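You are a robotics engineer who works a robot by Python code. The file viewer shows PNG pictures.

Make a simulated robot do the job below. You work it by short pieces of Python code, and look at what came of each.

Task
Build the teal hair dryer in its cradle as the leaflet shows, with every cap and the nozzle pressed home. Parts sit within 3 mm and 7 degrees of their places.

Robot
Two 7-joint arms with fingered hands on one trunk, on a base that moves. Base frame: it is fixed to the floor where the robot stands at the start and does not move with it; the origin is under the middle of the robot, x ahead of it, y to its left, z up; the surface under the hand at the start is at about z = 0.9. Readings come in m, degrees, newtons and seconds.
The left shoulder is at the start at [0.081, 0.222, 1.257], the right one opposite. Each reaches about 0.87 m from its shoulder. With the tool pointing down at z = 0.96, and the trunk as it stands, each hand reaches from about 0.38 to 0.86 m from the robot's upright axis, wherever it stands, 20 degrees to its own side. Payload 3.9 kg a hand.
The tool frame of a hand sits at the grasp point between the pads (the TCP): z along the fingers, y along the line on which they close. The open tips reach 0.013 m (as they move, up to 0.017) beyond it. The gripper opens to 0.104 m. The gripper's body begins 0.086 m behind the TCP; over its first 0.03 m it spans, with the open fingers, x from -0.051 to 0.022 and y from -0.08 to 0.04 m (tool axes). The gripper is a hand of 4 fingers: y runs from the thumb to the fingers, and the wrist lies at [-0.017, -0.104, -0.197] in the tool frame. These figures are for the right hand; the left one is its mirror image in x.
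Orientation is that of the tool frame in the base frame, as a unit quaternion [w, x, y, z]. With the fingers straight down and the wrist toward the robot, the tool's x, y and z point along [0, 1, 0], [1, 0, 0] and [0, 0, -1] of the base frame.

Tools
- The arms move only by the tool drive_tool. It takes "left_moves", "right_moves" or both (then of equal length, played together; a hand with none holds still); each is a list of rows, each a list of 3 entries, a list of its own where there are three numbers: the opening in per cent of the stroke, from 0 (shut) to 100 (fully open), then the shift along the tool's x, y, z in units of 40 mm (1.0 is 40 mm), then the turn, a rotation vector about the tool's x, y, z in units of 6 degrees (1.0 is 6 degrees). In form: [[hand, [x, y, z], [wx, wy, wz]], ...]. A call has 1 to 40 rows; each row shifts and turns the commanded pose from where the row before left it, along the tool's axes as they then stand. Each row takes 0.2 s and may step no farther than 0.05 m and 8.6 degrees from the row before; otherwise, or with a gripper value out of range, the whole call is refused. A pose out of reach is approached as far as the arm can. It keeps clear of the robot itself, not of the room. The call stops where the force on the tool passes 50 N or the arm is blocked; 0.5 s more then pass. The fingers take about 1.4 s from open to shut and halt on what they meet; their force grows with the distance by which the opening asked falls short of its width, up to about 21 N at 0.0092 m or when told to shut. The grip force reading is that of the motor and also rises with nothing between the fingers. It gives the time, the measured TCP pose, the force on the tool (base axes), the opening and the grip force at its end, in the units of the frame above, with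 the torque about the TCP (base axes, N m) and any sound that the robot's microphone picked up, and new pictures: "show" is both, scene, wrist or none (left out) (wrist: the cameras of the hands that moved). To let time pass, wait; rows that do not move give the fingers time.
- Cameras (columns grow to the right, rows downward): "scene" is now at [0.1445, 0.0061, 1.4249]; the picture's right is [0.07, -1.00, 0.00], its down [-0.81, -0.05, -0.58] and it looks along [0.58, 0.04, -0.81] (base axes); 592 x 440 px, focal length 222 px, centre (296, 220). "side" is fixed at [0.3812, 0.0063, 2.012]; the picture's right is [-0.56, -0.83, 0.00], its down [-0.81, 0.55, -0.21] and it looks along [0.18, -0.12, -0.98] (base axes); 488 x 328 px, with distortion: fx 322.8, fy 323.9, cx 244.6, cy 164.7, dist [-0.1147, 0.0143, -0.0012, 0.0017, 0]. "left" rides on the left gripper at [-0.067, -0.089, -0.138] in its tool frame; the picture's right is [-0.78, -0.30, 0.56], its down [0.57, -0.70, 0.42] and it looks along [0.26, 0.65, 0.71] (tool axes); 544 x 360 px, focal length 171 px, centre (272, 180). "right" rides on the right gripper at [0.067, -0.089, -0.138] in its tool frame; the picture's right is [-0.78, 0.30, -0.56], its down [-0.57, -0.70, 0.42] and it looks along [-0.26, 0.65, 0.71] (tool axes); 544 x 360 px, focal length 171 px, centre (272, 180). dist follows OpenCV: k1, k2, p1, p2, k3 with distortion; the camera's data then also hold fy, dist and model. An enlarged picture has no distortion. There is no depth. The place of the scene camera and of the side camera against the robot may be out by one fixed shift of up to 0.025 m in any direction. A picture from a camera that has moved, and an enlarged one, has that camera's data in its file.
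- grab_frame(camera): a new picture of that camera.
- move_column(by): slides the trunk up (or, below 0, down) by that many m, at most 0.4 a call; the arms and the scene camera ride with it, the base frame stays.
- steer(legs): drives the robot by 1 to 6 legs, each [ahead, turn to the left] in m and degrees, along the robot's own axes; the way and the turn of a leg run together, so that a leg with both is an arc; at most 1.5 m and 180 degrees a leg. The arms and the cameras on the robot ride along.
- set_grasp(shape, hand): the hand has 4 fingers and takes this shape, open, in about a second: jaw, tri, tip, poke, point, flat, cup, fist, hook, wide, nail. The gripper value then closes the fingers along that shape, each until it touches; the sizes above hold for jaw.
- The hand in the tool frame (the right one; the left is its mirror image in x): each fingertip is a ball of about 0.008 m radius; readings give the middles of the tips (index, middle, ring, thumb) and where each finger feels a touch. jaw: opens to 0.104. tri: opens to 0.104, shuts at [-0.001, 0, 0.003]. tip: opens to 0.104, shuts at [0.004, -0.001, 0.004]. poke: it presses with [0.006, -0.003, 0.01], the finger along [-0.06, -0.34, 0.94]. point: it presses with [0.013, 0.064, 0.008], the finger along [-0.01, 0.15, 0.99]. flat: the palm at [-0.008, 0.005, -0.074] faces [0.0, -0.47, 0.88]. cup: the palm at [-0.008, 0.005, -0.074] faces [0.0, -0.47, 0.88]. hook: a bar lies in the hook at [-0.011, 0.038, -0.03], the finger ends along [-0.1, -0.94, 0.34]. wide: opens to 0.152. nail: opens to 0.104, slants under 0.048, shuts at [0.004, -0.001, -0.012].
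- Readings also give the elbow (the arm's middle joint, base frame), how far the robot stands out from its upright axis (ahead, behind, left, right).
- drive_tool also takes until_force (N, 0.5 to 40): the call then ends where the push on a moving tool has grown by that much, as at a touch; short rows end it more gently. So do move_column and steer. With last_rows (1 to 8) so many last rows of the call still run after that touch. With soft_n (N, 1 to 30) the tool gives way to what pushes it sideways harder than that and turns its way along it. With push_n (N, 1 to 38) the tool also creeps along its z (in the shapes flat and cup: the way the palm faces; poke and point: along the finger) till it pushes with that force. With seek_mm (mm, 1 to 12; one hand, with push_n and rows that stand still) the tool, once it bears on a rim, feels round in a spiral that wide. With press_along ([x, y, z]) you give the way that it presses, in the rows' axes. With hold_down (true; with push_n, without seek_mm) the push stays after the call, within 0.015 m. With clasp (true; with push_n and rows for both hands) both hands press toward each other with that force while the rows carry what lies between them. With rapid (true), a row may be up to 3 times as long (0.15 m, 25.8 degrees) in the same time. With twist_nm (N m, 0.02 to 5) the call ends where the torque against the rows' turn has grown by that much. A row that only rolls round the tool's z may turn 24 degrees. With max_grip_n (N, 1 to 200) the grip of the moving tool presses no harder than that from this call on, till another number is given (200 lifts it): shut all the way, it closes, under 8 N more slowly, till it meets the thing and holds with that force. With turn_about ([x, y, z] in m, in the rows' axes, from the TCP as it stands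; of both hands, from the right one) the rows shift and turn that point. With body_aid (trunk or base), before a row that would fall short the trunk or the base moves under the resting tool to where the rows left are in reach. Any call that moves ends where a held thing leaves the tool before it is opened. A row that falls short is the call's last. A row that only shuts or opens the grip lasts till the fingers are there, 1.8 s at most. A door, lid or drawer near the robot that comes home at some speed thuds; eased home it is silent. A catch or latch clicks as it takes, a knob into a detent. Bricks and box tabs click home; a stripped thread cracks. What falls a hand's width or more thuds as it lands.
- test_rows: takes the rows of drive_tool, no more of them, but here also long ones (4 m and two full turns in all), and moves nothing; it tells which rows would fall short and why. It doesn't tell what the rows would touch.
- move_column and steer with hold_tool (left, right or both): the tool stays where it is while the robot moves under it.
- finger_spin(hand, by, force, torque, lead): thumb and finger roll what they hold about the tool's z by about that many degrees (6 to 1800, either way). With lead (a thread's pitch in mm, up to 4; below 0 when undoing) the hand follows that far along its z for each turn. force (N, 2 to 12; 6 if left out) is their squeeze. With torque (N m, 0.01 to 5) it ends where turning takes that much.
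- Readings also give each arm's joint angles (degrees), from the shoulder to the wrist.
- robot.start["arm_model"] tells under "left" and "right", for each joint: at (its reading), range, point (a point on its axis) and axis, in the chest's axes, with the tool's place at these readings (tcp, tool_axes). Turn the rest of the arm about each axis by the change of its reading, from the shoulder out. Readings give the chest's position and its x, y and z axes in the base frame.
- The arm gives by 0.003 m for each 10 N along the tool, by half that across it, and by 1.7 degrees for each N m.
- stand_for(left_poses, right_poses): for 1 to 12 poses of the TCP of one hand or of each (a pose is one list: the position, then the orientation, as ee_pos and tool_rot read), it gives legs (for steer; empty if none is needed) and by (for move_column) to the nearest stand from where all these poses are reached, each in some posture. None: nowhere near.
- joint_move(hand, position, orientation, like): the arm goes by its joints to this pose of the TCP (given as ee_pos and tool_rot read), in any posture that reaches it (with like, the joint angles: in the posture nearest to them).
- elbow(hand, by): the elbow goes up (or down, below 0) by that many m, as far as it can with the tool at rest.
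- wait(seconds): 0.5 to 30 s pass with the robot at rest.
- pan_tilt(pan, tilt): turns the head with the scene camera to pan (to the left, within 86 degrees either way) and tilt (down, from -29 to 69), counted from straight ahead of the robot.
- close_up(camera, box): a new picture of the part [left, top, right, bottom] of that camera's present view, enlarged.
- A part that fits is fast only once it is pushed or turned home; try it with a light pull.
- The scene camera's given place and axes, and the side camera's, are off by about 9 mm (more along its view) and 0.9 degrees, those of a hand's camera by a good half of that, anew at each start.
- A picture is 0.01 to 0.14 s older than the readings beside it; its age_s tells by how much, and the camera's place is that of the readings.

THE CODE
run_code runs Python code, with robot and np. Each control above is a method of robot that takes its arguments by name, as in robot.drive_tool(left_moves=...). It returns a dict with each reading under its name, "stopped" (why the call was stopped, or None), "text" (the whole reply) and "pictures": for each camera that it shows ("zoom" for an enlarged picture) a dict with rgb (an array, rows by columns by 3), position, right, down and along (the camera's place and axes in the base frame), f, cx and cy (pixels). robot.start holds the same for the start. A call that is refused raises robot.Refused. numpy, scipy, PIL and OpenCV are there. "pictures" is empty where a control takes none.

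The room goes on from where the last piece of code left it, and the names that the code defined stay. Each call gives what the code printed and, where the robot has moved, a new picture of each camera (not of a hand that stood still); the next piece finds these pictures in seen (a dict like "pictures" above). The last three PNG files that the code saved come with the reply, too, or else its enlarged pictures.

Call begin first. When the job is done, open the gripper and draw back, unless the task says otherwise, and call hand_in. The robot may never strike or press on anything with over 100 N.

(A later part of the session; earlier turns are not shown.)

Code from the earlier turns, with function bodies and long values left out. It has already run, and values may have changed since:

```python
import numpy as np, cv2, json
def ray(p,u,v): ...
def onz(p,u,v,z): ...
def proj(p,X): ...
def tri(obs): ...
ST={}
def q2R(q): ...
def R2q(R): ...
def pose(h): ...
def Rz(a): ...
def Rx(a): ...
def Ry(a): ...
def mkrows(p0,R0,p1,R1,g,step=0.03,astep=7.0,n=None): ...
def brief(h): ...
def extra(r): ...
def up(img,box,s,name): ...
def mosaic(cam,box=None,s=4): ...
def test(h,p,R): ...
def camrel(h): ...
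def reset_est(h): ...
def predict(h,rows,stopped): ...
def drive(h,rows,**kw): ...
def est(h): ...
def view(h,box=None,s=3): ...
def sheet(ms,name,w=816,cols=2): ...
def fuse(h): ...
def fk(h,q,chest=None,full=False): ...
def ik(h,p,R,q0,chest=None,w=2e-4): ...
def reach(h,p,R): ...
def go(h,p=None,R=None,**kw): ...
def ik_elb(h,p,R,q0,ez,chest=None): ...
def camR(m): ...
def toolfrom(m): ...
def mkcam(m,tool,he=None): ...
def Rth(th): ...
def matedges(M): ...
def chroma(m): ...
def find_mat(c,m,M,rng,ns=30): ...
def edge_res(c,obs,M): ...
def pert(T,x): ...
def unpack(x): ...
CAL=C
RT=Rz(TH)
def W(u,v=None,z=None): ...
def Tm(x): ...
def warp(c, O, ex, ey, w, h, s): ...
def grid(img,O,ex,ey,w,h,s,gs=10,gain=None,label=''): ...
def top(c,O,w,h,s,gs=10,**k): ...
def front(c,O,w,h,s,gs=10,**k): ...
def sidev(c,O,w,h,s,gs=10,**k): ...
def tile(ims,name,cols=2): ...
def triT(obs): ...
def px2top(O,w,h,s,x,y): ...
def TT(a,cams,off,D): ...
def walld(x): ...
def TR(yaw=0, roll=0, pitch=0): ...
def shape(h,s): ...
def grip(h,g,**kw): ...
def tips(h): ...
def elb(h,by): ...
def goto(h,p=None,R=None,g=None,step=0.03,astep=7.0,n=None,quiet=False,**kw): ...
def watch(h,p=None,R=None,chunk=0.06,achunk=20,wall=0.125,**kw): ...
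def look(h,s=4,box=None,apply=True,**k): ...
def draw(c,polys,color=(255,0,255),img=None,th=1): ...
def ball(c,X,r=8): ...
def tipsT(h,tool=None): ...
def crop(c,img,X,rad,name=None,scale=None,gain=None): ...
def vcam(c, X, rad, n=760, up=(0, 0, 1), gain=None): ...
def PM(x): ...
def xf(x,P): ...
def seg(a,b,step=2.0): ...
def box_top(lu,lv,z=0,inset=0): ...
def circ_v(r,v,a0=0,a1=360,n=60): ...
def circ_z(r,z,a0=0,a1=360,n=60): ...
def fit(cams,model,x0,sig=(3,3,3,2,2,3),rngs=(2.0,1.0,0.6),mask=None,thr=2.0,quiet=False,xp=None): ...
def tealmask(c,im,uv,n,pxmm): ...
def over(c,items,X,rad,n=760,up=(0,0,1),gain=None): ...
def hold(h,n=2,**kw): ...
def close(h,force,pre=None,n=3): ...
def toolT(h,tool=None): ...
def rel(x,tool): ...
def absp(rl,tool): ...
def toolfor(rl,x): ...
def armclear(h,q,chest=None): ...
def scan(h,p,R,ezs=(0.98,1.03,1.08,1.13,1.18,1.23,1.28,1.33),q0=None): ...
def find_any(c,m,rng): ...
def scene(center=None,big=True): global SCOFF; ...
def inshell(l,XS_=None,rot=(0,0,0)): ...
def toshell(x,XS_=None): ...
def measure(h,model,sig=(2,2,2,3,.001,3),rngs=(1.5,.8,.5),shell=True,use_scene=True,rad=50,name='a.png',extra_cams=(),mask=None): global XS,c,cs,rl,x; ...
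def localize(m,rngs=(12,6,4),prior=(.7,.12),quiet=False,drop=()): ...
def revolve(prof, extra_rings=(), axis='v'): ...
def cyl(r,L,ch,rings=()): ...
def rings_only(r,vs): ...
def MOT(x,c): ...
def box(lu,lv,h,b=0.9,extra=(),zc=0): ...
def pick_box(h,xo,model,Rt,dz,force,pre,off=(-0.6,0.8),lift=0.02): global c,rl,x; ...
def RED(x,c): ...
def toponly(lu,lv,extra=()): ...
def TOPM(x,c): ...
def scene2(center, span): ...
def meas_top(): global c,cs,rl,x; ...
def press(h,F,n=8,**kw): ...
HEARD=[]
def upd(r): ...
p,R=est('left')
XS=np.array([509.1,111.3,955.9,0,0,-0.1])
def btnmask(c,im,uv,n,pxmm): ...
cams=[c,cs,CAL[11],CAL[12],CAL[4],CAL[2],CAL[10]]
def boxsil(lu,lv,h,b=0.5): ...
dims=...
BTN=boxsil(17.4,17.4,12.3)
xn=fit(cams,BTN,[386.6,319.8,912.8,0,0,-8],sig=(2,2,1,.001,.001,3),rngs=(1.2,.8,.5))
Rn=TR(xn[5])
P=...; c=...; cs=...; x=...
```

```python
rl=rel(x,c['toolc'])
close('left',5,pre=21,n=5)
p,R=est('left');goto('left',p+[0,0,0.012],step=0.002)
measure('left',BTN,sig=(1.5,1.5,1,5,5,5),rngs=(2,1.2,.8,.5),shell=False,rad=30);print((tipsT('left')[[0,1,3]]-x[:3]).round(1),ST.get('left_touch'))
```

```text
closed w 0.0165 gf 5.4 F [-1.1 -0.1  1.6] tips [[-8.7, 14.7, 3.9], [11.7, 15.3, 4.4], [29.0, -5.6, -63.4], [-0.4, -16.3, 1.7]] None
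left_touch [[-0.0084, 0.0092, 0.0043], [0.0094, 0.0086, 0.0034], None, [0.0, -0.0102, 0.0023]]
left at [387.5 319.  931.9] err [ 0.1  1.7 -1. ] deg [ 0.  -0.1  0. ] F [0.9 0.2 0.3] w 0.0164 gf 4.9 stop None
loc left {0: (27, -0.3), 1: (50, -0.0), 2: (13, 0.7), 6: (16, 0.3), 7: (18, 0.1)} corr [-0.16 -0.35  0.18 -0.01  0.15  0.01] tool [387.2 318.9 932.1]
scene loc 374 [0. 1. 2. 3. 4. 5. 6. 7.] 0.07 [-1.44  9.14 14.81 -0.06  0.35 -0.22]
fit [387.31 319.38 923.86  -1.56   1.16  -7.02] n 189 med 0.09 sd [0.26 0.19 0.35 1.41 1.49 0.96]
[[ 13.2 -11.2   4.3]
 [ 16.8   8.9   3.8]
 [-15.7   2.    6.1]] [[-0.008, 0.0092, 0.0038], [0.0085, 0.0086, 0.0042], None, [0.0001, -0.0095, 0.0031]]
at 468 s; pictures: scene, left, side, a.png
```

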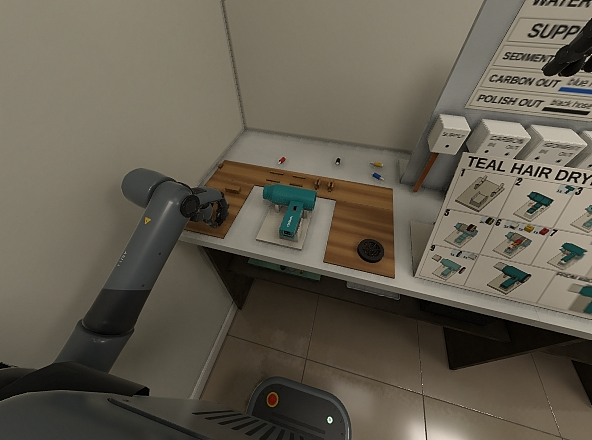

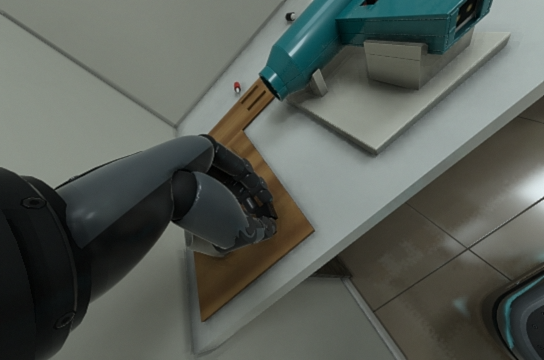

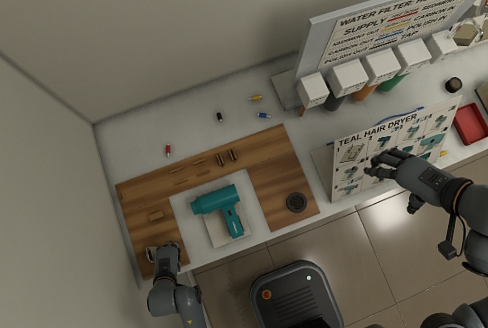

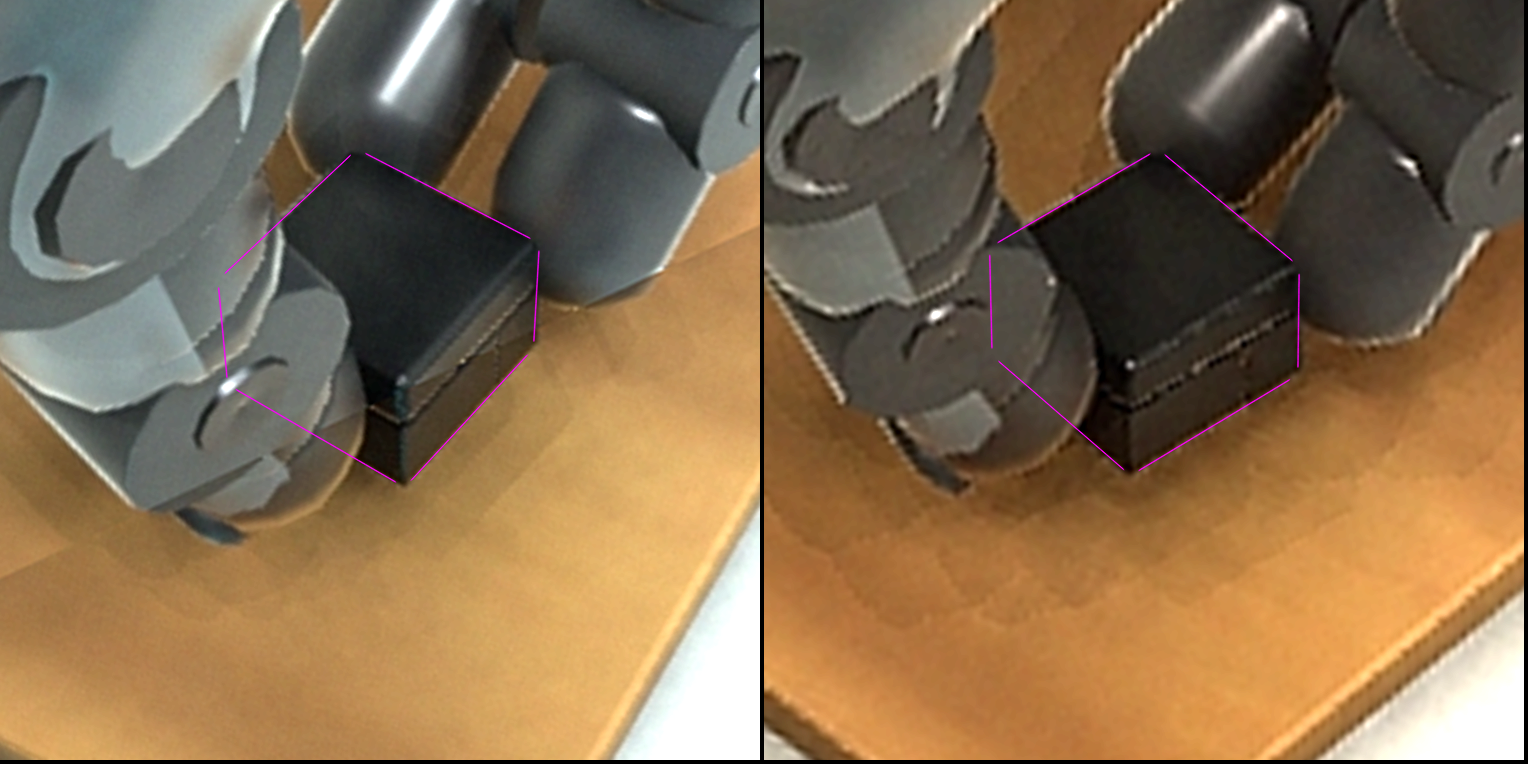

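```python
p,R=est('left');watch('left',p+[0,0,0.075],R,step=0.01,chunk=0.03)
p,R=toolfor(rl,inshell([-54.6,95,45]));watch('left',p,R,chunk=0.03,step=0.012)
c=look('left');cs=scene2(xf(XS,[-50,30,10]),(49,73))
XS=fit([c,cs],TOPM,XS,sig=(1,1,1,.5,.5,1),rngs=(1.2,.8,.5),mask=tealmask)
x=fit([c,cs],BTN,absp(rl,c['toolc']),sig=(.7,.7,.7,2,2,2),rngs=(1.2,.8,.5));rl=rel(x,c['toolc']);print(rl[0])
_st=boxsil(5,5,8,0.1)
def STEM(x,c): return [m for m in _st(x,c) if m[:,2].max()>-3.5]+box_top(5,5,4,0.4)
xst=fit([c,cs],STEM,inshell([-54.67,-0.3,18]),sig=(1,1,1,.01,.01,1),rngs=(1,.7,.5));print(toshell(xst).round(2))
tile([over(k,[(xst,STEM),(XS,TOPM)],xst[:3],20,760) for k in(c,cs)],'a.png',2)
```

```text
left at [ 387.2  319.1 1006.9] err [-0.2  1.1 -1.3] deg [ 0.1 -0.2  0.1] F [ 0.7 -1.1 -0.2] w 0.0164 gf 5.2 stop None
   q [-1.6, 30.5, 10.1, 131.6, 34.8, -91.6, 6.1] elbow [  -3.  353. 1006.] wall 0.122 chest z 1.2536 out [0.539, 0.241, 0.446, 0.555]
elbow [ 24. 292. 984.] wall 0.183 [3.3, 17.4, 13.5, 130.6, 26.2, -98.6, -3.7] None
left at [ 454.4  205.6 1009.2] err [-0.7 -0.3  0.7] deg [-0.   0.3  0.3] F [ 0.1 -0.9  0.2] w 0.0166 gf 5.4 stop None
   q [14.3, 13.0, -7.8, 121.7, 5.5, -96.6, 14.9] elbow [ 79. 261. 987.] wall 0.214 chest z 1.2522 out [0.605, 0.241, 0.341, 0.556]
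loc left {0: (4, -0.3), 1: (29, -0.1), 2: (1, 0.8), 3: (20, -0.1), 6: (36, 0.1), 7: (29, -0.0)} corr [-0.78 -0.13  0.65  0.07  0.1   0.08] tool [ 453.7  205.3 1009.8]
scene loc 322 [0. 2. 3. 4. 5. 6. 7.] 0.06 [-1.62  9.19 14.93 -0.06  0.37 -0.24]
fit [508.63 111.35 955.8    0.35   0.12  -0.2 ] n 649 med 0.13 sd [0.07 0.05 0.09 0.08 0.07 0.04]
fit [ 453.47  205.79 1002.19   -0.35   -0.18    0.25] n 192 med 0.15 sd [0.29 0.19 0.34 1.04 1.37 0.77]
[ 0.2366 -0.3445  7.5798]
fit [453.83 110.62 973.47   0.35   0.12   0.16] n 63 med 0.11 sd [0.32 0.09 0.38 0.01 0.01 0.95]
[-54.83  -0.82  17.57  -0.     0.     0.36]
at 476 s; pictures: scene, left, side, a.png
```

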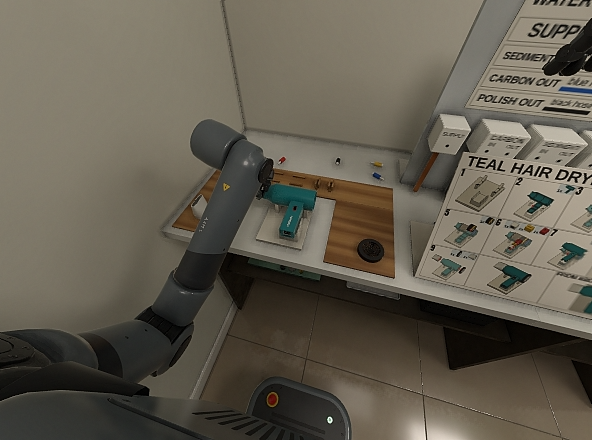

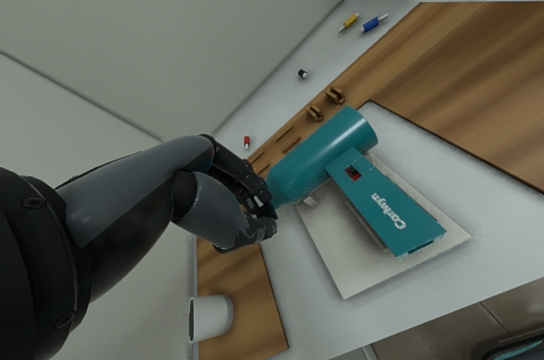

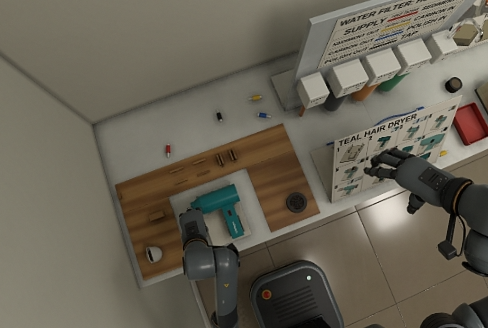

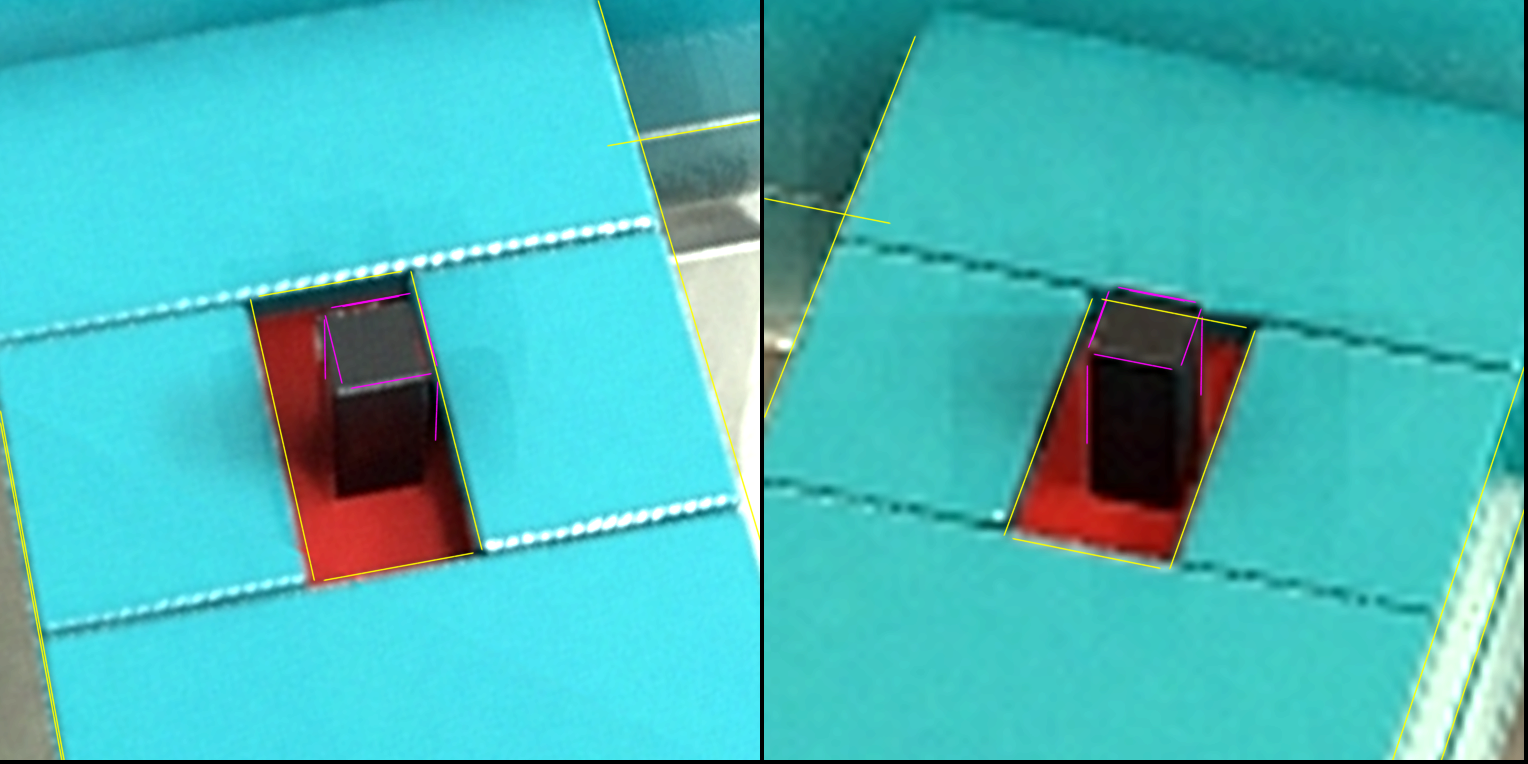

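```python
SL=np.array([-54.9,-0.65,0])
p,R=toolfor(rl,inshell(SL+[0,0,42]));watch('left',p,R,chunk=0.03,step=0.012)
p,R=toolfor(rl,inshell(SL+[0,0,30.5]));goto('left',p,R,step=0.003,until_force=2)
def meas_btn():
    global c,x,rl,XS
    c=look('left');XS=fit([c],TOPM,XS,sig=(1,1,.3,.1,.1,.3),rngs=(1.2,.8,.5),mask=tealmask)
    x=fit([c],BTN,absp(rl,c['toolc']),sig=(.3,.3,.3,1,1,1),rngs=(1.0,.7,.5));rl=rel(x,c['toolc']);print('in shell',toshell(x).round(2),rl[0])
    tile([over(c,[(x,BTN),(XS,TOPM),(inshell(SL+[0,0,17.6]),STEM)],x[:3]-[0,0,5],30,760)],'a.png',1)
meas_btn()
p,R=toolfor(rl,inshell(SL+[0,0,29.3]));goto('left',p,R,step=0.001)
meas_btn()
```

```text
left at [ 453.9  110.1 1005.4] err [-1.3  0.3 -0.3] deg [-0.2 -0.2 -0.1] F [1.2 0.6 0.7] w 0.0166 gf 5.3 stop None
   q [18.6, 12.3, -22.9, 118.9, -0.2, -97.6, 27.8] elbow [101. 242. 994.] wall 0.233 chest z 1.2531 out [0.605, 0.241, 0.332, 0.556]
left at [454.2 110.  993.8] err [ 0.8 -0.7 -1. ] deg [-0.2 -0.  -0.1] F [ 0.3 -1.2  0.5] w 0.0162 gf 5.1 stop None
loc left {1: (35, 0.2), 2: (10, 0.3), 3: (23, -0.2), 4: (15, -0.2), 5: (28, -0.2), 6: (27, 0.1), 7: (26, 0.1)} corr [ 0.02  0.7   0.92 -0.15  0.06 -0.05] tool [454.1 110.4 994.9]
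fit [508.97 111.98 956.14   0.3    0.05  -0.32] n 198 med 0.11 sd [0.21 0.16 0.22 0.1  0.09 0.09]
fit [453.51 111.36 987.25   0.48   0.04  -0.72] n 95 med 0.14 sd [0.18 0.13 0.22 0.86 0.92 0.75]
in shell [-55.48  -0.78  31.06   0.18  -0.02  -0.39] [ 0.6066 -0.6379  7.6582]
left at [454.8 110.6 992.9] err [ 0.9  0.2 -1.3] deg [ 0.2 -0.1  0.2] F [ 0.7 -0.2 -0.8] w 0.0156 gf 5.4 stop None
loc left {1: (36, 0.2), 2: (10, 0.3), 3: (19, -0.1), 4: (14, 0.0), 5: (27, -0.1), 6: (27, 0.2), 7: (26, 0.0)} corr [0.63 0.17 0.34 0.1  0.03 0.03] tool [455.5 110.7 992.5]
fit [508.5  111.68 956.52   0.25   0.01  -0.51] n 206 med 0.17 sd [0.11 0.15 0.19 0.1  0.09 0.09]
fit [454.85 111.59 984.76   0.88  -0.25  -0.38] n 96 med 0.14 sd [0.18 0.13 0.22 0.86 0.92 0.71]
in shell [-53.65  -0.44  28.23   0.63  -0.25   0.14] [ 0.5288 -0.6789  7.7316]
at 482 s; pictures: scene, left, side, a.png
```

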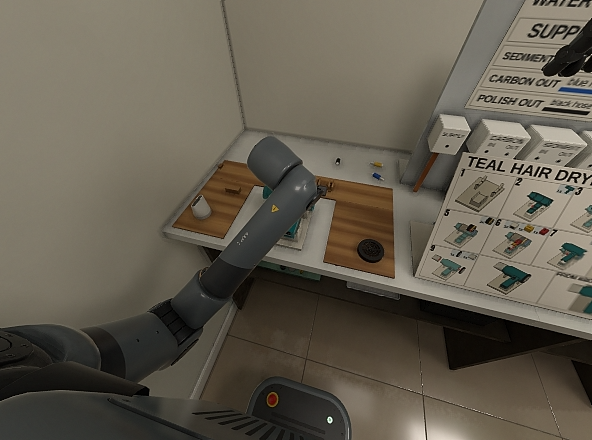

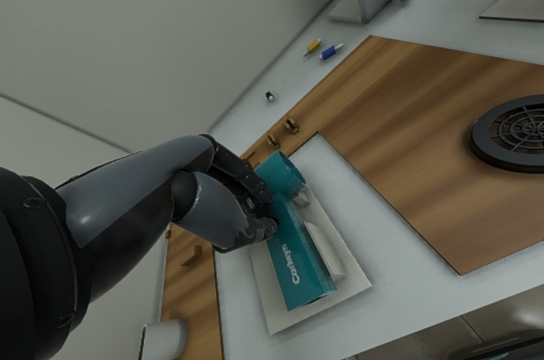

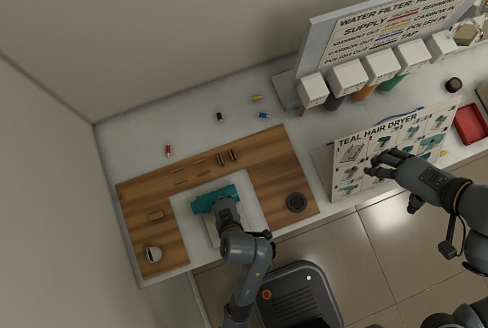

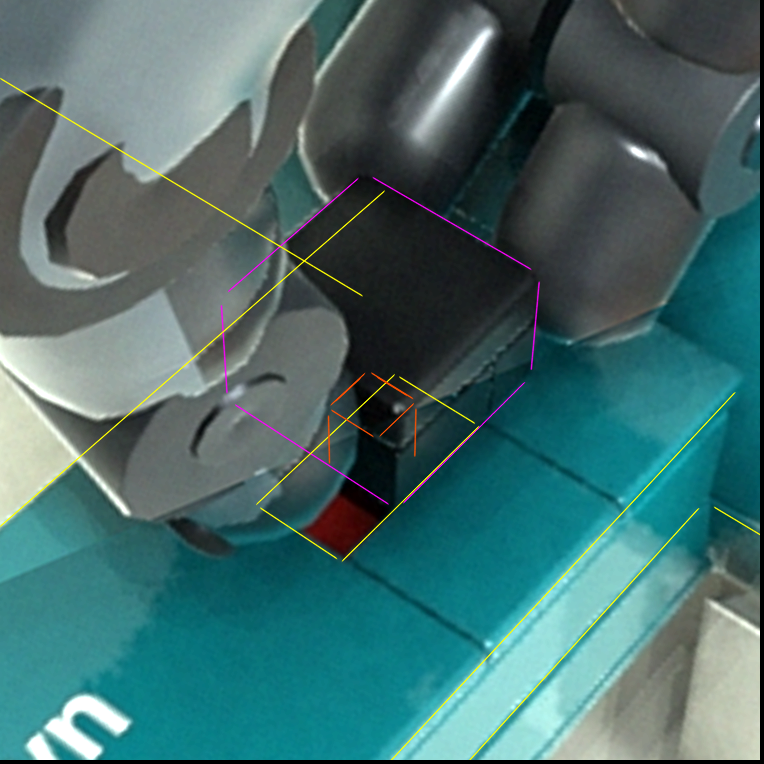

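```python
XS=np.array([508.9,111.5,956.0,0.1,0.05,-0.25])
p,R=est('left');goto('left',p+W(-0.4,-0.1,0));p,R=est('left')
z0=Tm(p)[2];r=goto('left',p-[0,0,0.011],step=0.0006,until_force=2)
print('went down',z0-Tm(est('left')[0])[2],ST.get('left_touch'))
meas_btn()
```

```text
left at [455.1 110.6 992.4] err [ 0.1 -0.4 -0.6] deg [-0.1 -0.2  0.1] F [ 0.2 -0.7  0. ] w 0.0149 gf 4.9 stop None
left at [454.8 111.5 990. ] err [-0.3  0.9  8.6] deg [-0.  -0.1  0.1] F [0.1 0.6 1. ] w 0.0152 gf 5.1 stop stopped in row 7 (left hand): the force on the tool changed by as much as was asked; the commanded pose now lies on the row's line, as far along as the tool got
went down 2.3811150901748306 [[-0.0078, 0.0095, 0.0039], [0.0086, 0.0081, 0.0028], None, [0.0001, -0.0087, 0.0031]]
loc left {1: (37, 0.2), 2: (10, 0.3), 3: (22, -0.1), 4: (14, -0.1), 5: (27, -0.2), 6: (28, 0.2), 7: (26, 0.0)} corr [-0.05 -0.1   1.62  0.01  0.07 -0.03] tool [454.5 111.1 991.5]
fit [508.53 111.68 956.54   0.04   0.    -0.43] n 204 med 0.14 sd [0.12 0.17 0.16 0.09 0.09 0.1 ]
fit [454.09 111.83 983.85   0.61  -0.42   0.02] n 94 med 0.1 sd [0.18 0.13 0.22 0.86 0.91 0.71]
in shell [-54.43  -0.25  27.31   0.57  -0.42   0.45] [ 0.374  -0.4993  7.6894]
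at 484 s; pictures: scene, side, a.png
```

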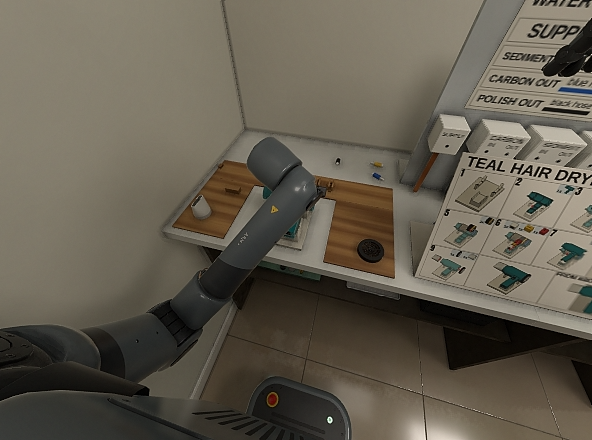

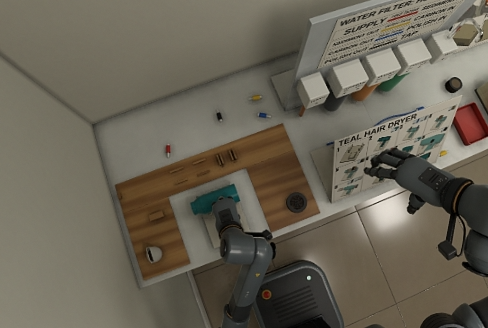

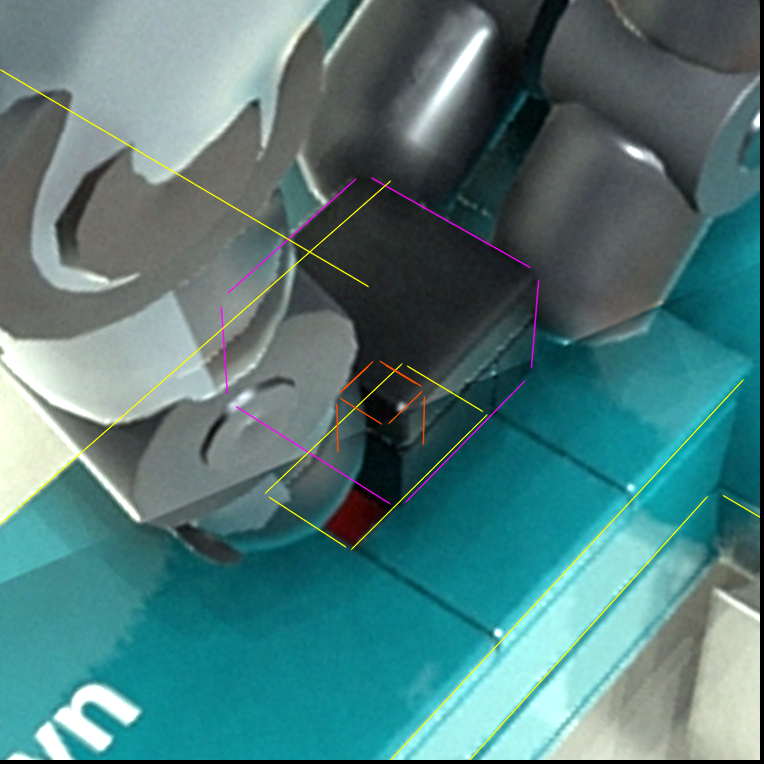

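```python
P0,R0=est('left');zc=Tm(P0)[2]
for du,dv in[(-0.5,-0.4),(-1.1,-0.9),(-1.2,0.1),(-0.2,-1.2),(0.4,-0.3),(-0.4,0.6)]:
    p,_=est('left');goto('left',np.r_[p[:2],P0[2]+0.002],R0,quiet=True)
    goto('left',P0+W(du,dv,1.5),R0,quiet=True)
    r=goto('left',P0+W(du,dv,-5),R0,step=0.0006,until_force=2,quiet=True)
    d=Tm(est('left')[0])-Tm(P0);print((du,dv),d.round(1),ST['left_contact_force'],bool(r['stopped']))
    if d[2]<-3.2: break
meas_btn()
```

```text
(-0.5, -0.4) [-0.6 -0.4 -5.2] [0.1, -0.1, -0.5] False
loc left {1: (38, 0.2), 2: (10, 0.3), 3: (20, -0.1), 4: (13, -0.1), 5: (26, 0.1), 6: (28, 0.2), 7: (26, 0.1)} corr [ 0.28  0.76  0.35  0.05  0.09 -0.02] tool [454.5 111.1 986. ]
fit [508.45 111.37 956.8    0.01  -0.04  -0.58] n 211 med 0.16 sd [0.11 0.13 0.14 0.09 0.09 0.08]
fit [454.1  111.77 978.28   0.81  -0.32  -0.17] n 86 med 0.08 sd [0.17 0.13 0.22 0.83 0.91 0.66]
in shell [-54.33  -0.15  21.51   0.8   -0.28   0.41] [ 0.3295 -0.4656  7.7357]
at 487 s; pictures: scene, left, side, a.png
```

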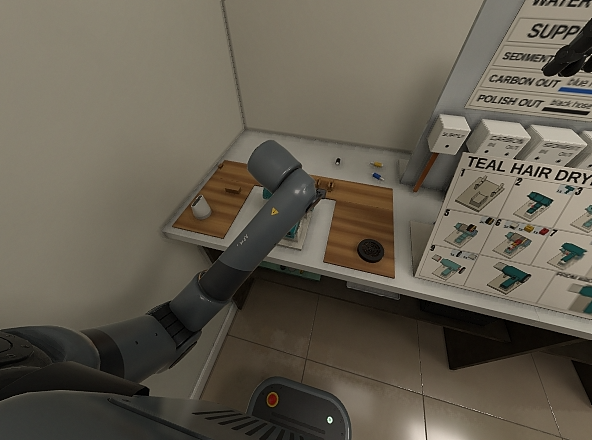

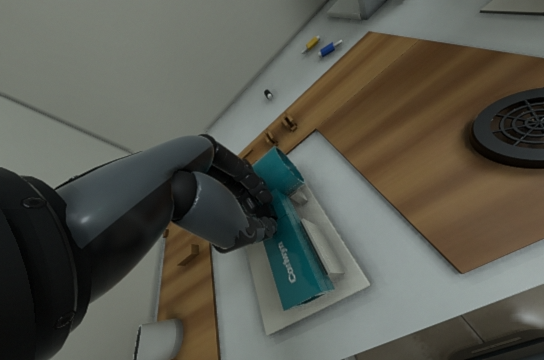

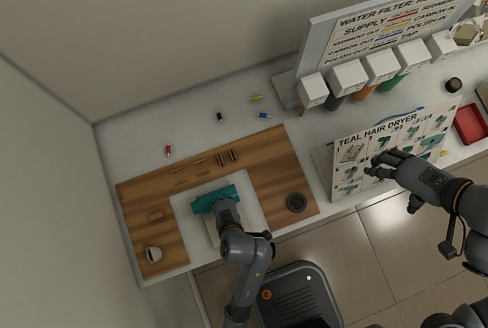

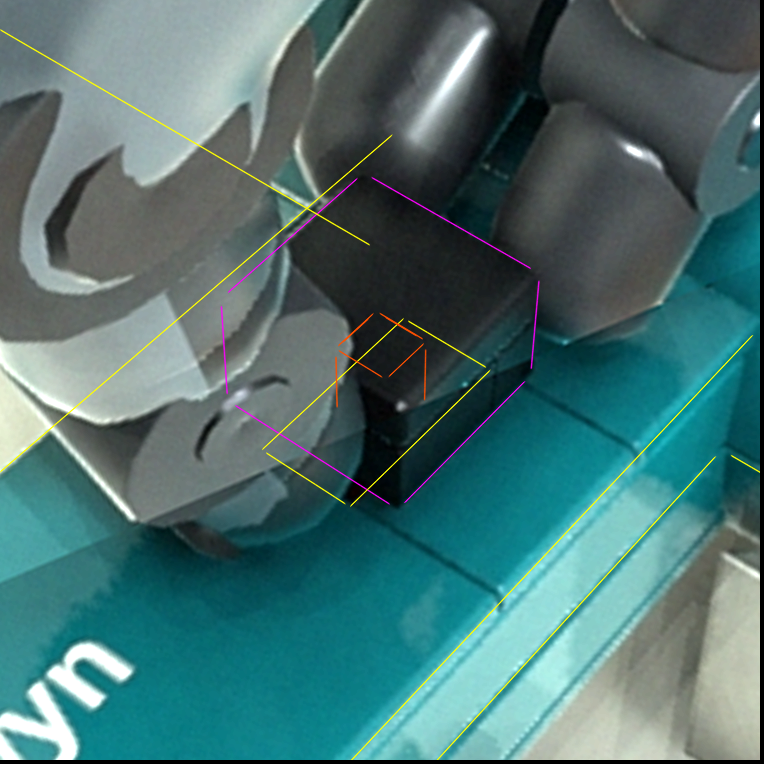

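```python
print(ST.keys())
print(Tm(np.array(ST['left_ee_pos'])) if 'left_ee_pos' in ST else None)
print(pose('left'), est('left'))
print(HEARD)
```

```text
dict_keys(['stopped', 'text', 'clock', 'left_ee_pos', 'left_tool_rot', 'left_contact_force', 'left_mean force', 'left_moment', 'left_width', 'left_finger_force', 'left_shape', 'left_fingertips', 'left_joint angles', 'left_elbow', 'right_ee_pos', 'right_tool_rot', 'right_contact_force', 'right_mean force', 'right_moment', 'right_width', 'right_finger_force', 'right_shape', 'right_fingertips', 'right_joint angles', 'right_elbow', 'trunk travel left (down, up)', 'robot x, y, heading', 'stands out', 'chest position', 'chest axes', 'head pan, tilt', "right joints allow a turn about the tool's z of", 'right hand out of reach, approached as far as the arm can', "left joints allow a turn about the tool's z of", 'stopped in row 9 (left hand)', 'stopped in row 5 (left hand)', 'stopped in row 22 (left hand)', 'stopped in row 19 (left hand)', 'stopped in row 12 (left hand)', 'stopped in row 13 (left hand)', 'stopped in row 11 (left hand)', 'stopped in row 15 (left hand)', 'heard', 'stopped in row 7 (left hand)', 'left_touch'])
[453.6351 110.829  985.4   ]
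(array([0.4669, 0.0085, 0.9854]), array([[ 0.2398,  0.9706,  0.0188],
       [ 0.97  , -0.2404,  0.0376],
       [ 0.041 ,  0.0092, -0.9991]])) (array([0.4678, 0.0086, 0.986 ]), array([[ 0.2413,  0.9703,  0.0167],
       [ 0.9696, -0.2418,  0.0382],
       [ 0.0411,  0.007 , -0.9991]]))
[]
at 487 s; pictures: none, as the robot has not moved
```

```python
p,R=est('left')
r=goto('left',p+[0,0,-0.004],R,step=0.0007,until_force=2.5)
r=hold('left',3);print((RT.T@ST['left_mean force']).round(1),tips('left').round(1).tolist())
meas_btn()
```

```text
left at [454.5 111.2 983.2] err [-0.   0.1  1.2] deg [-0.  -0.1  0.1] F [-1.4  0.1  0.5] w 0.0166 gf 5.0 stop stopped in row 6 (left hand): the force on the tool changed by as much as was asked; the commanded pose now lies on the row's line, as far along as the tool got
[-0.4  0.1  0.3] [[-7.4, 14.8, 4.3], [11.4, 13.3, 2.7], [29.0, -5.6, -63.4], [0.5, -15.8, 2.6]]
loc left {1: (38, 0.2), 2: (10, 0.3), 3: (21, -0.0), 4: (13, -0.2), 5: (26, -0.1), 6: (28, 0.2), 7: (26, 0.1)} corr [-0.17 -0.02  0.79  0.02  0.12 -0.07] tool [454.2 110.8 984.4]
fit [508.36 110.54 957.08  -0.01  -0.05  -0.92] n 191 med 0.2 sd [0.11 0.13 0.16 0.09 0.09 0.09]
fit [453.82 111.55 976.7    0.87  -0.39  -0.2 ] n 90 med 0.1 sd [0.18 0.13 0.22 0.85 0.92 0.69]
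in shell [-54.54   0.14  19.66   0.89  -0.33   0.72] [ 0.3754 -0.432   7.7388]
at 490 s; pictures: scene, side, a.png
```

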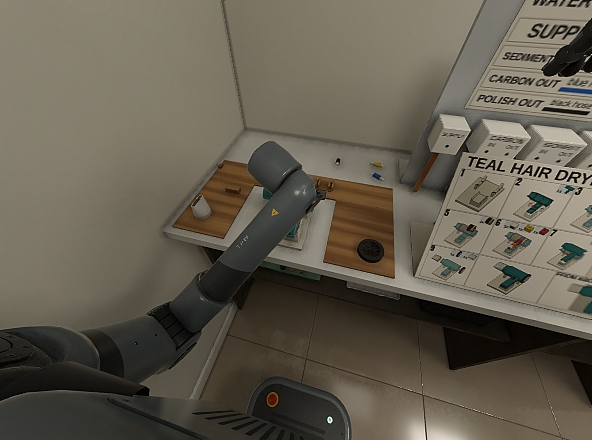

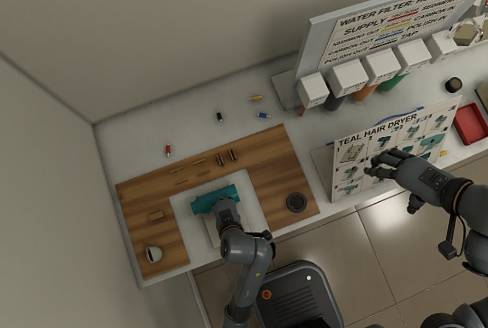

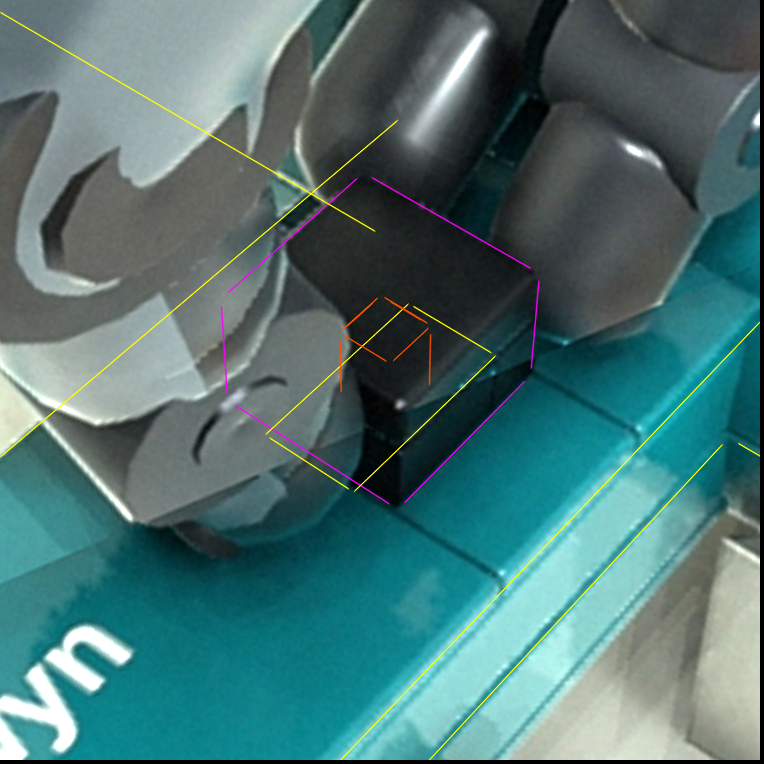

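```python
p,R=est('left')
r=goto('left',p+[0,0,-0.003],R,step=0.0007,until_force=4)
r=hold('left',3);print((RT.T@ST['left_mean force']).round(1),tips('left').round(1).tolist())
meas_btn()
```

```text
left at [454.2 111.1 983.2] err [0.  0.2 1.8] deg [-0.1 -0.2  0.1] F [-0.2  0.3  1.3] w 0.0167 gf 5.2 stop stopped in row 4 (left hand): the force on the tool changed by as much as was asked; the commanded pose now lies on the row's line, as far along as the tool got
[-0.5 -0.   0.6] [[-7.4, 14.8, 4.3], [11.4, 13.3, 2.7], [29.0, -5.6, -63.4], [0.5, -15.8, 2.6]]
loc left {1: (38, 0.2), 2: (10, 0.3), 3: (22, -0.0), 4: (13, -0.1), 5: (26, -0.1), 6: (28, 0.2), 7: (26, 0.1)} corr [-0.2   0.1   0.77  0.04  0.14 -0.06] tool [453.9 110.7 984.4]
fit [508.27 110.46 957.24  -0.05  -0.07  -0.96] n 187 med 0.19 sd [0.11 0.12 0.19 0.09 0.09 0.09]
fit [453.55 111.43 976.67   0.89  -0.5   -0.45] n 87 med 0.09 sd [0.18 0.13 0.22 0.85 0.91 0.7 ]
in shell [-54.7    0.04  19.5    0.95  -0.42   0.51] [ 0.3671 -0.4073  7.7493]
at 492 s; pictures: scene, side, a.png
```

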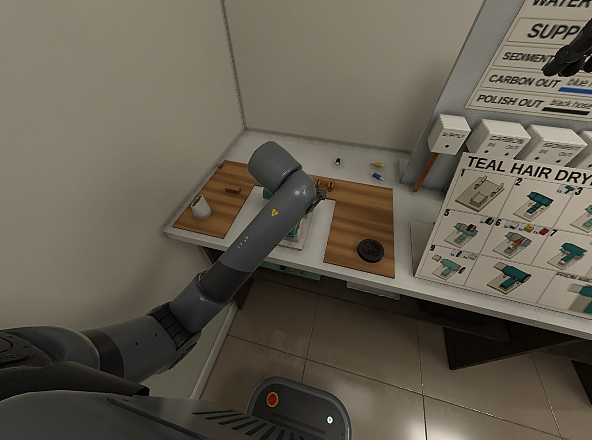

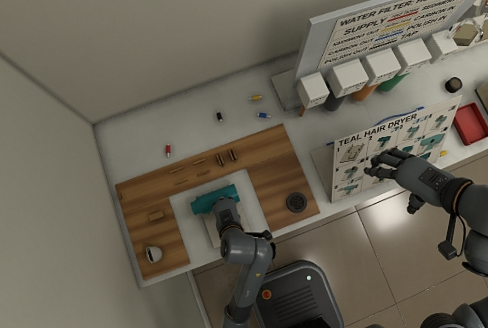

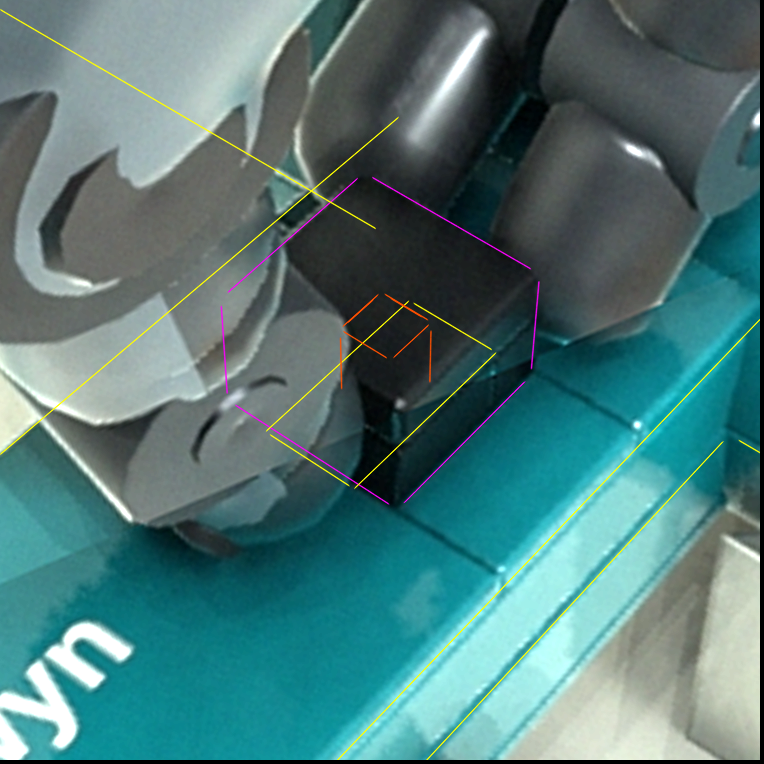

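```python
XB=x.copy()
grip('left',28,max_grip_n=200);hold('left',2)
p,R=est('left')
goto('left',p+[0,0,0.035],R,step=0.006)
grip('left',3);hold('left',2)
print(tips('left').round(1), tipsT('left').round(1))
c=look('left')
XS=fit([c],TOPM,XS,sig=(1,1,.3,.1,.1,.3),rngs=(1.2,.8,.5),mask=tealmask)
x=fit([c],BTN,XB,sig=(1,1,1,1,1,1),rngs=(1.5,.8,.5));print('in shell',toshell(x).round(2))
tile([over(c,[(x,BTN),(XS,TOPM)],x[:3]+[0,0,10],50,760)],'a.png',1)
```

```text
left at [ 454.6  110.6 1017.7] err [ 0.6 -0.7 -0.2] deg [-0. -0.  0.] F [ 0.   0.4 -0.4] w 0.0299 gf 0.1 stop None
[[ -8.3   7.9   4.5]
 [ 11.1   9.7   3.4]
 [ 30.2  -6.5 -54.2]
 [ -0.2 -10.2   3.6]] [[ 462.5  102.2 1012.7]
 [ 464.7  121.5 1014.6]
 [ 448.2  138.6 1072.8]
 [ 444.5  110.7 1013.8]]
loc left {1: (39, 0.2), 2: (10, 0.2), 3: (29, -0.1), 4: (18, 0.0), 5: (29, -0.2), 6: (28, 0.2), 7: (26, 0.0)} corr [-0.34  0.07  1.17  0.04  0.1  -0.04] tool [ 453.9  109.9 1018.4]
fit [508.5  110.29 957.32  -0.08  -0.09  -0.93] n 178 med 0.18 sd [0.1  0.12 0.2  0.09 0.1  0.08]
fit [454.46 111.14 976.83   0.76  -0.62  -0.19] n 96 med 0.07 sd [0.36 0.27 0.61 0.81 0.9  0.61]
in shell [-54.01  -0.05  19.6    0.84  -0.53   0.74]
at 498 s; pictures: scene, left, side, a.png
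```

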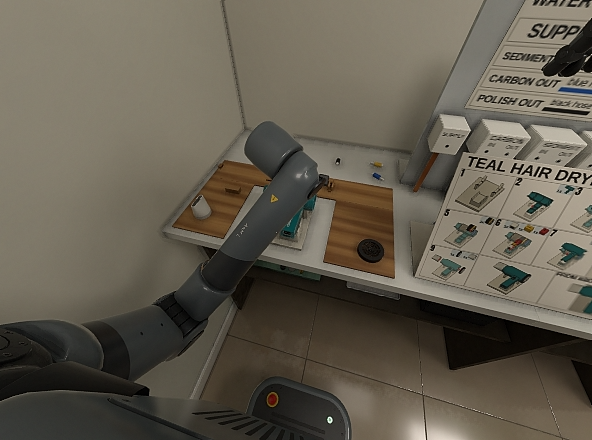

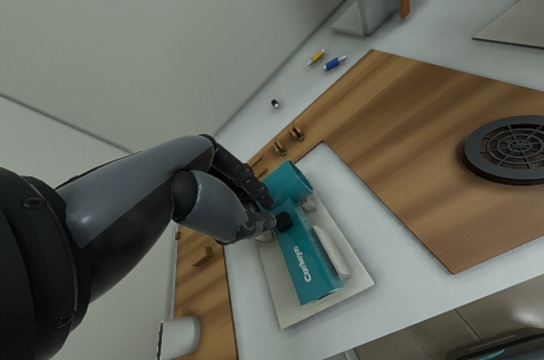

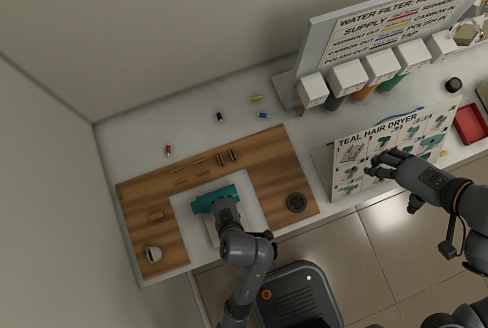

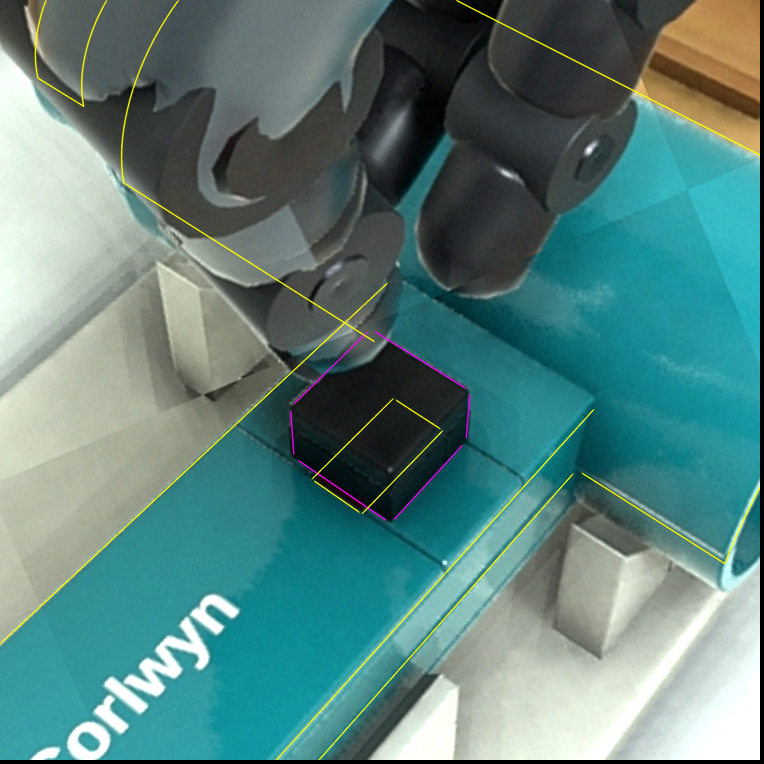

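```python
XB=x.copy()
p,R=est('left');goto('left',p+[0,0,0.012],R)
shape('left','poke');print(tips('left').round(1),ST['left_width'])
grip('left',100)
print(tips('left').round(1), tipsT('left').round(1))
c=look('left')
tile([over(c,[(XB,BTN)],XB[:3]+[0,0,25],70,760)],'a.png',1)
```

```text
left at [ 454.2  109.8 1030.2] err [ 1.4 -0.8 -1.4] deg [-0.1 -0.2  0.1] F [-0.1  0.1  0.1] w 0.0026 gf 0.0 stop None
[[ -6.4   0.1   3.1]
 [ 10.4  -3.9 -44.2]
 [ 30.2  -7.6 -50.2]
 [-15.6  -1.2 -34.8]] 0.0001
[[ -6.4   0.1   3.1]
 [ 10.9  -3.3 -46.5]
 [ 30.4  -6.3 -54.2]
 [ -7.8  -3.9 -40.3]] [[ 454.4  103.4 1026.6]
 [ 450.9  118.7 1076.8]
 [ 448.2  137.9 1085.3]
 [ 449.9  100.3 1069.9]]
loc left {1: (31, 0.1), 2: (10, 0.2), 3: (27, -0.2), 4: (19, 0.0), 5: (30, -0.2), 6: (29, 0.1), 7: (26, 0.0)} corr [-0.08  0.89  0.7   0.06  0.04 -0.  ] tool [ 454.   110.  1030.5]
at 501 s; pictures: scene, left, side, a.png
```

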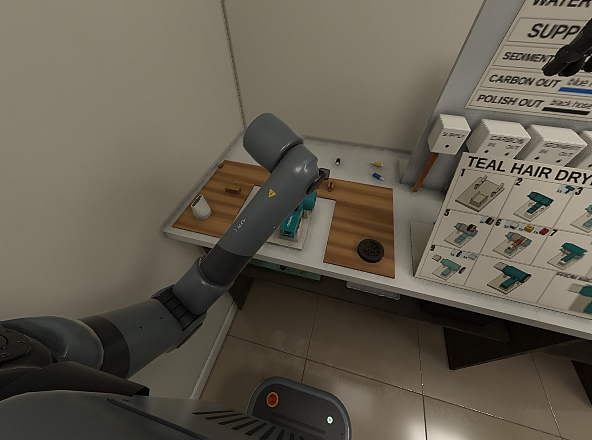

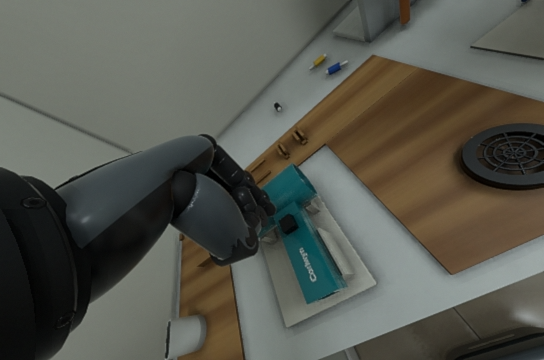

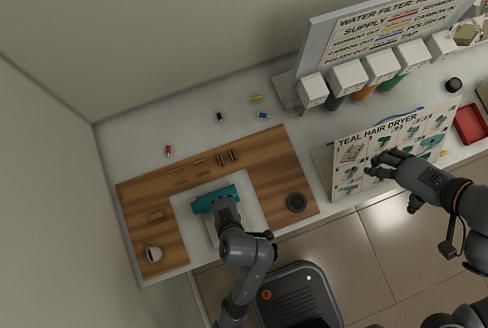

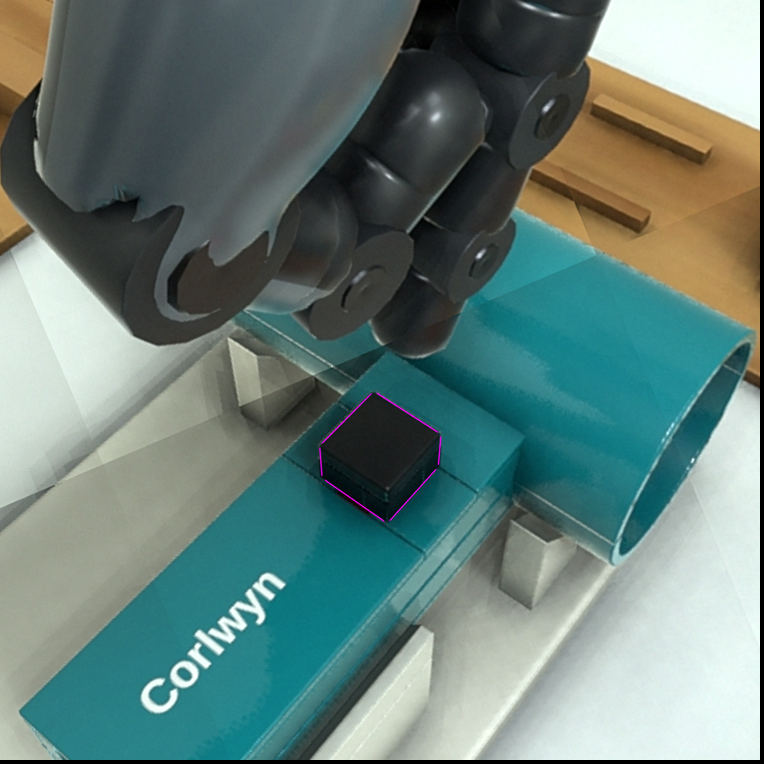

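```python
p,R=est('left');R=TR(0)
tipl=tips('left')[0]/1000
tgt=W([XB[0],XB[1],983+8+8])
goto('left',tgt-R@tipl,R,step=0.008)
c=look('left');print(tipsT('left')[0].round(1))
goto('left',tgt-R@tipl-[0,0,0.014],R,step=0.0015,until_force=3)
print(tipsT('left')[0].round(1))
c=look('left');print(tipsT('left')[0].round(1))
tile([over(c,[(XB,BTN)],XB[:3]+[0,0,10],50,760)],'a.png',1)
```

```text
left at [ 454.5  117.7 1002.1] err [ 0.8  0.8 -0.1] deg [ 0.  -0.2  0.2] F [ 1.  -0.2  0.2] w 0.0001 gf 0.1 stop None
loc left {1: (28, 0.1), 2: (10, 0.3), 3: (32, -0.2), 4: (14, -0.0), 5: (26, -0.1), 6: (30, 0.2), 7: (26, 0.1)} corr [ 0.6   0.93 -0.12 -0.03  0.12  0.03] tool [ 455.1  118.6 1001.6]
[455.2 112.2 998.5]
left at [454.5 117.7 994.4] err [0.1 0.1 6.3] deg [ 0.  -0.2  0.2] F [0.6 0.7 0.8] w 0.0001 gf 0.1 stop stopped in row 8 (left hand): the force on the tool changed by as much as was asked; the commanded pose now lies on the row's line, as far along as the tool got
[454.6 111.3 991.3]
loc left {1: (28, 0.1), 2: (10, 0.3), 3: (29, -0.1), 4: (14, -0.2), 5: (26, -0.1), 6: (30, 0.2), 7: (26, 0.0)} corr [-0.11  0.01  1.03 -0.01  0.1  -0.06] tool [454.1 117.5 995.1]
[454.3 111.1 992. ]
at 504 s; pictures: scene, left, side, a.png
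```

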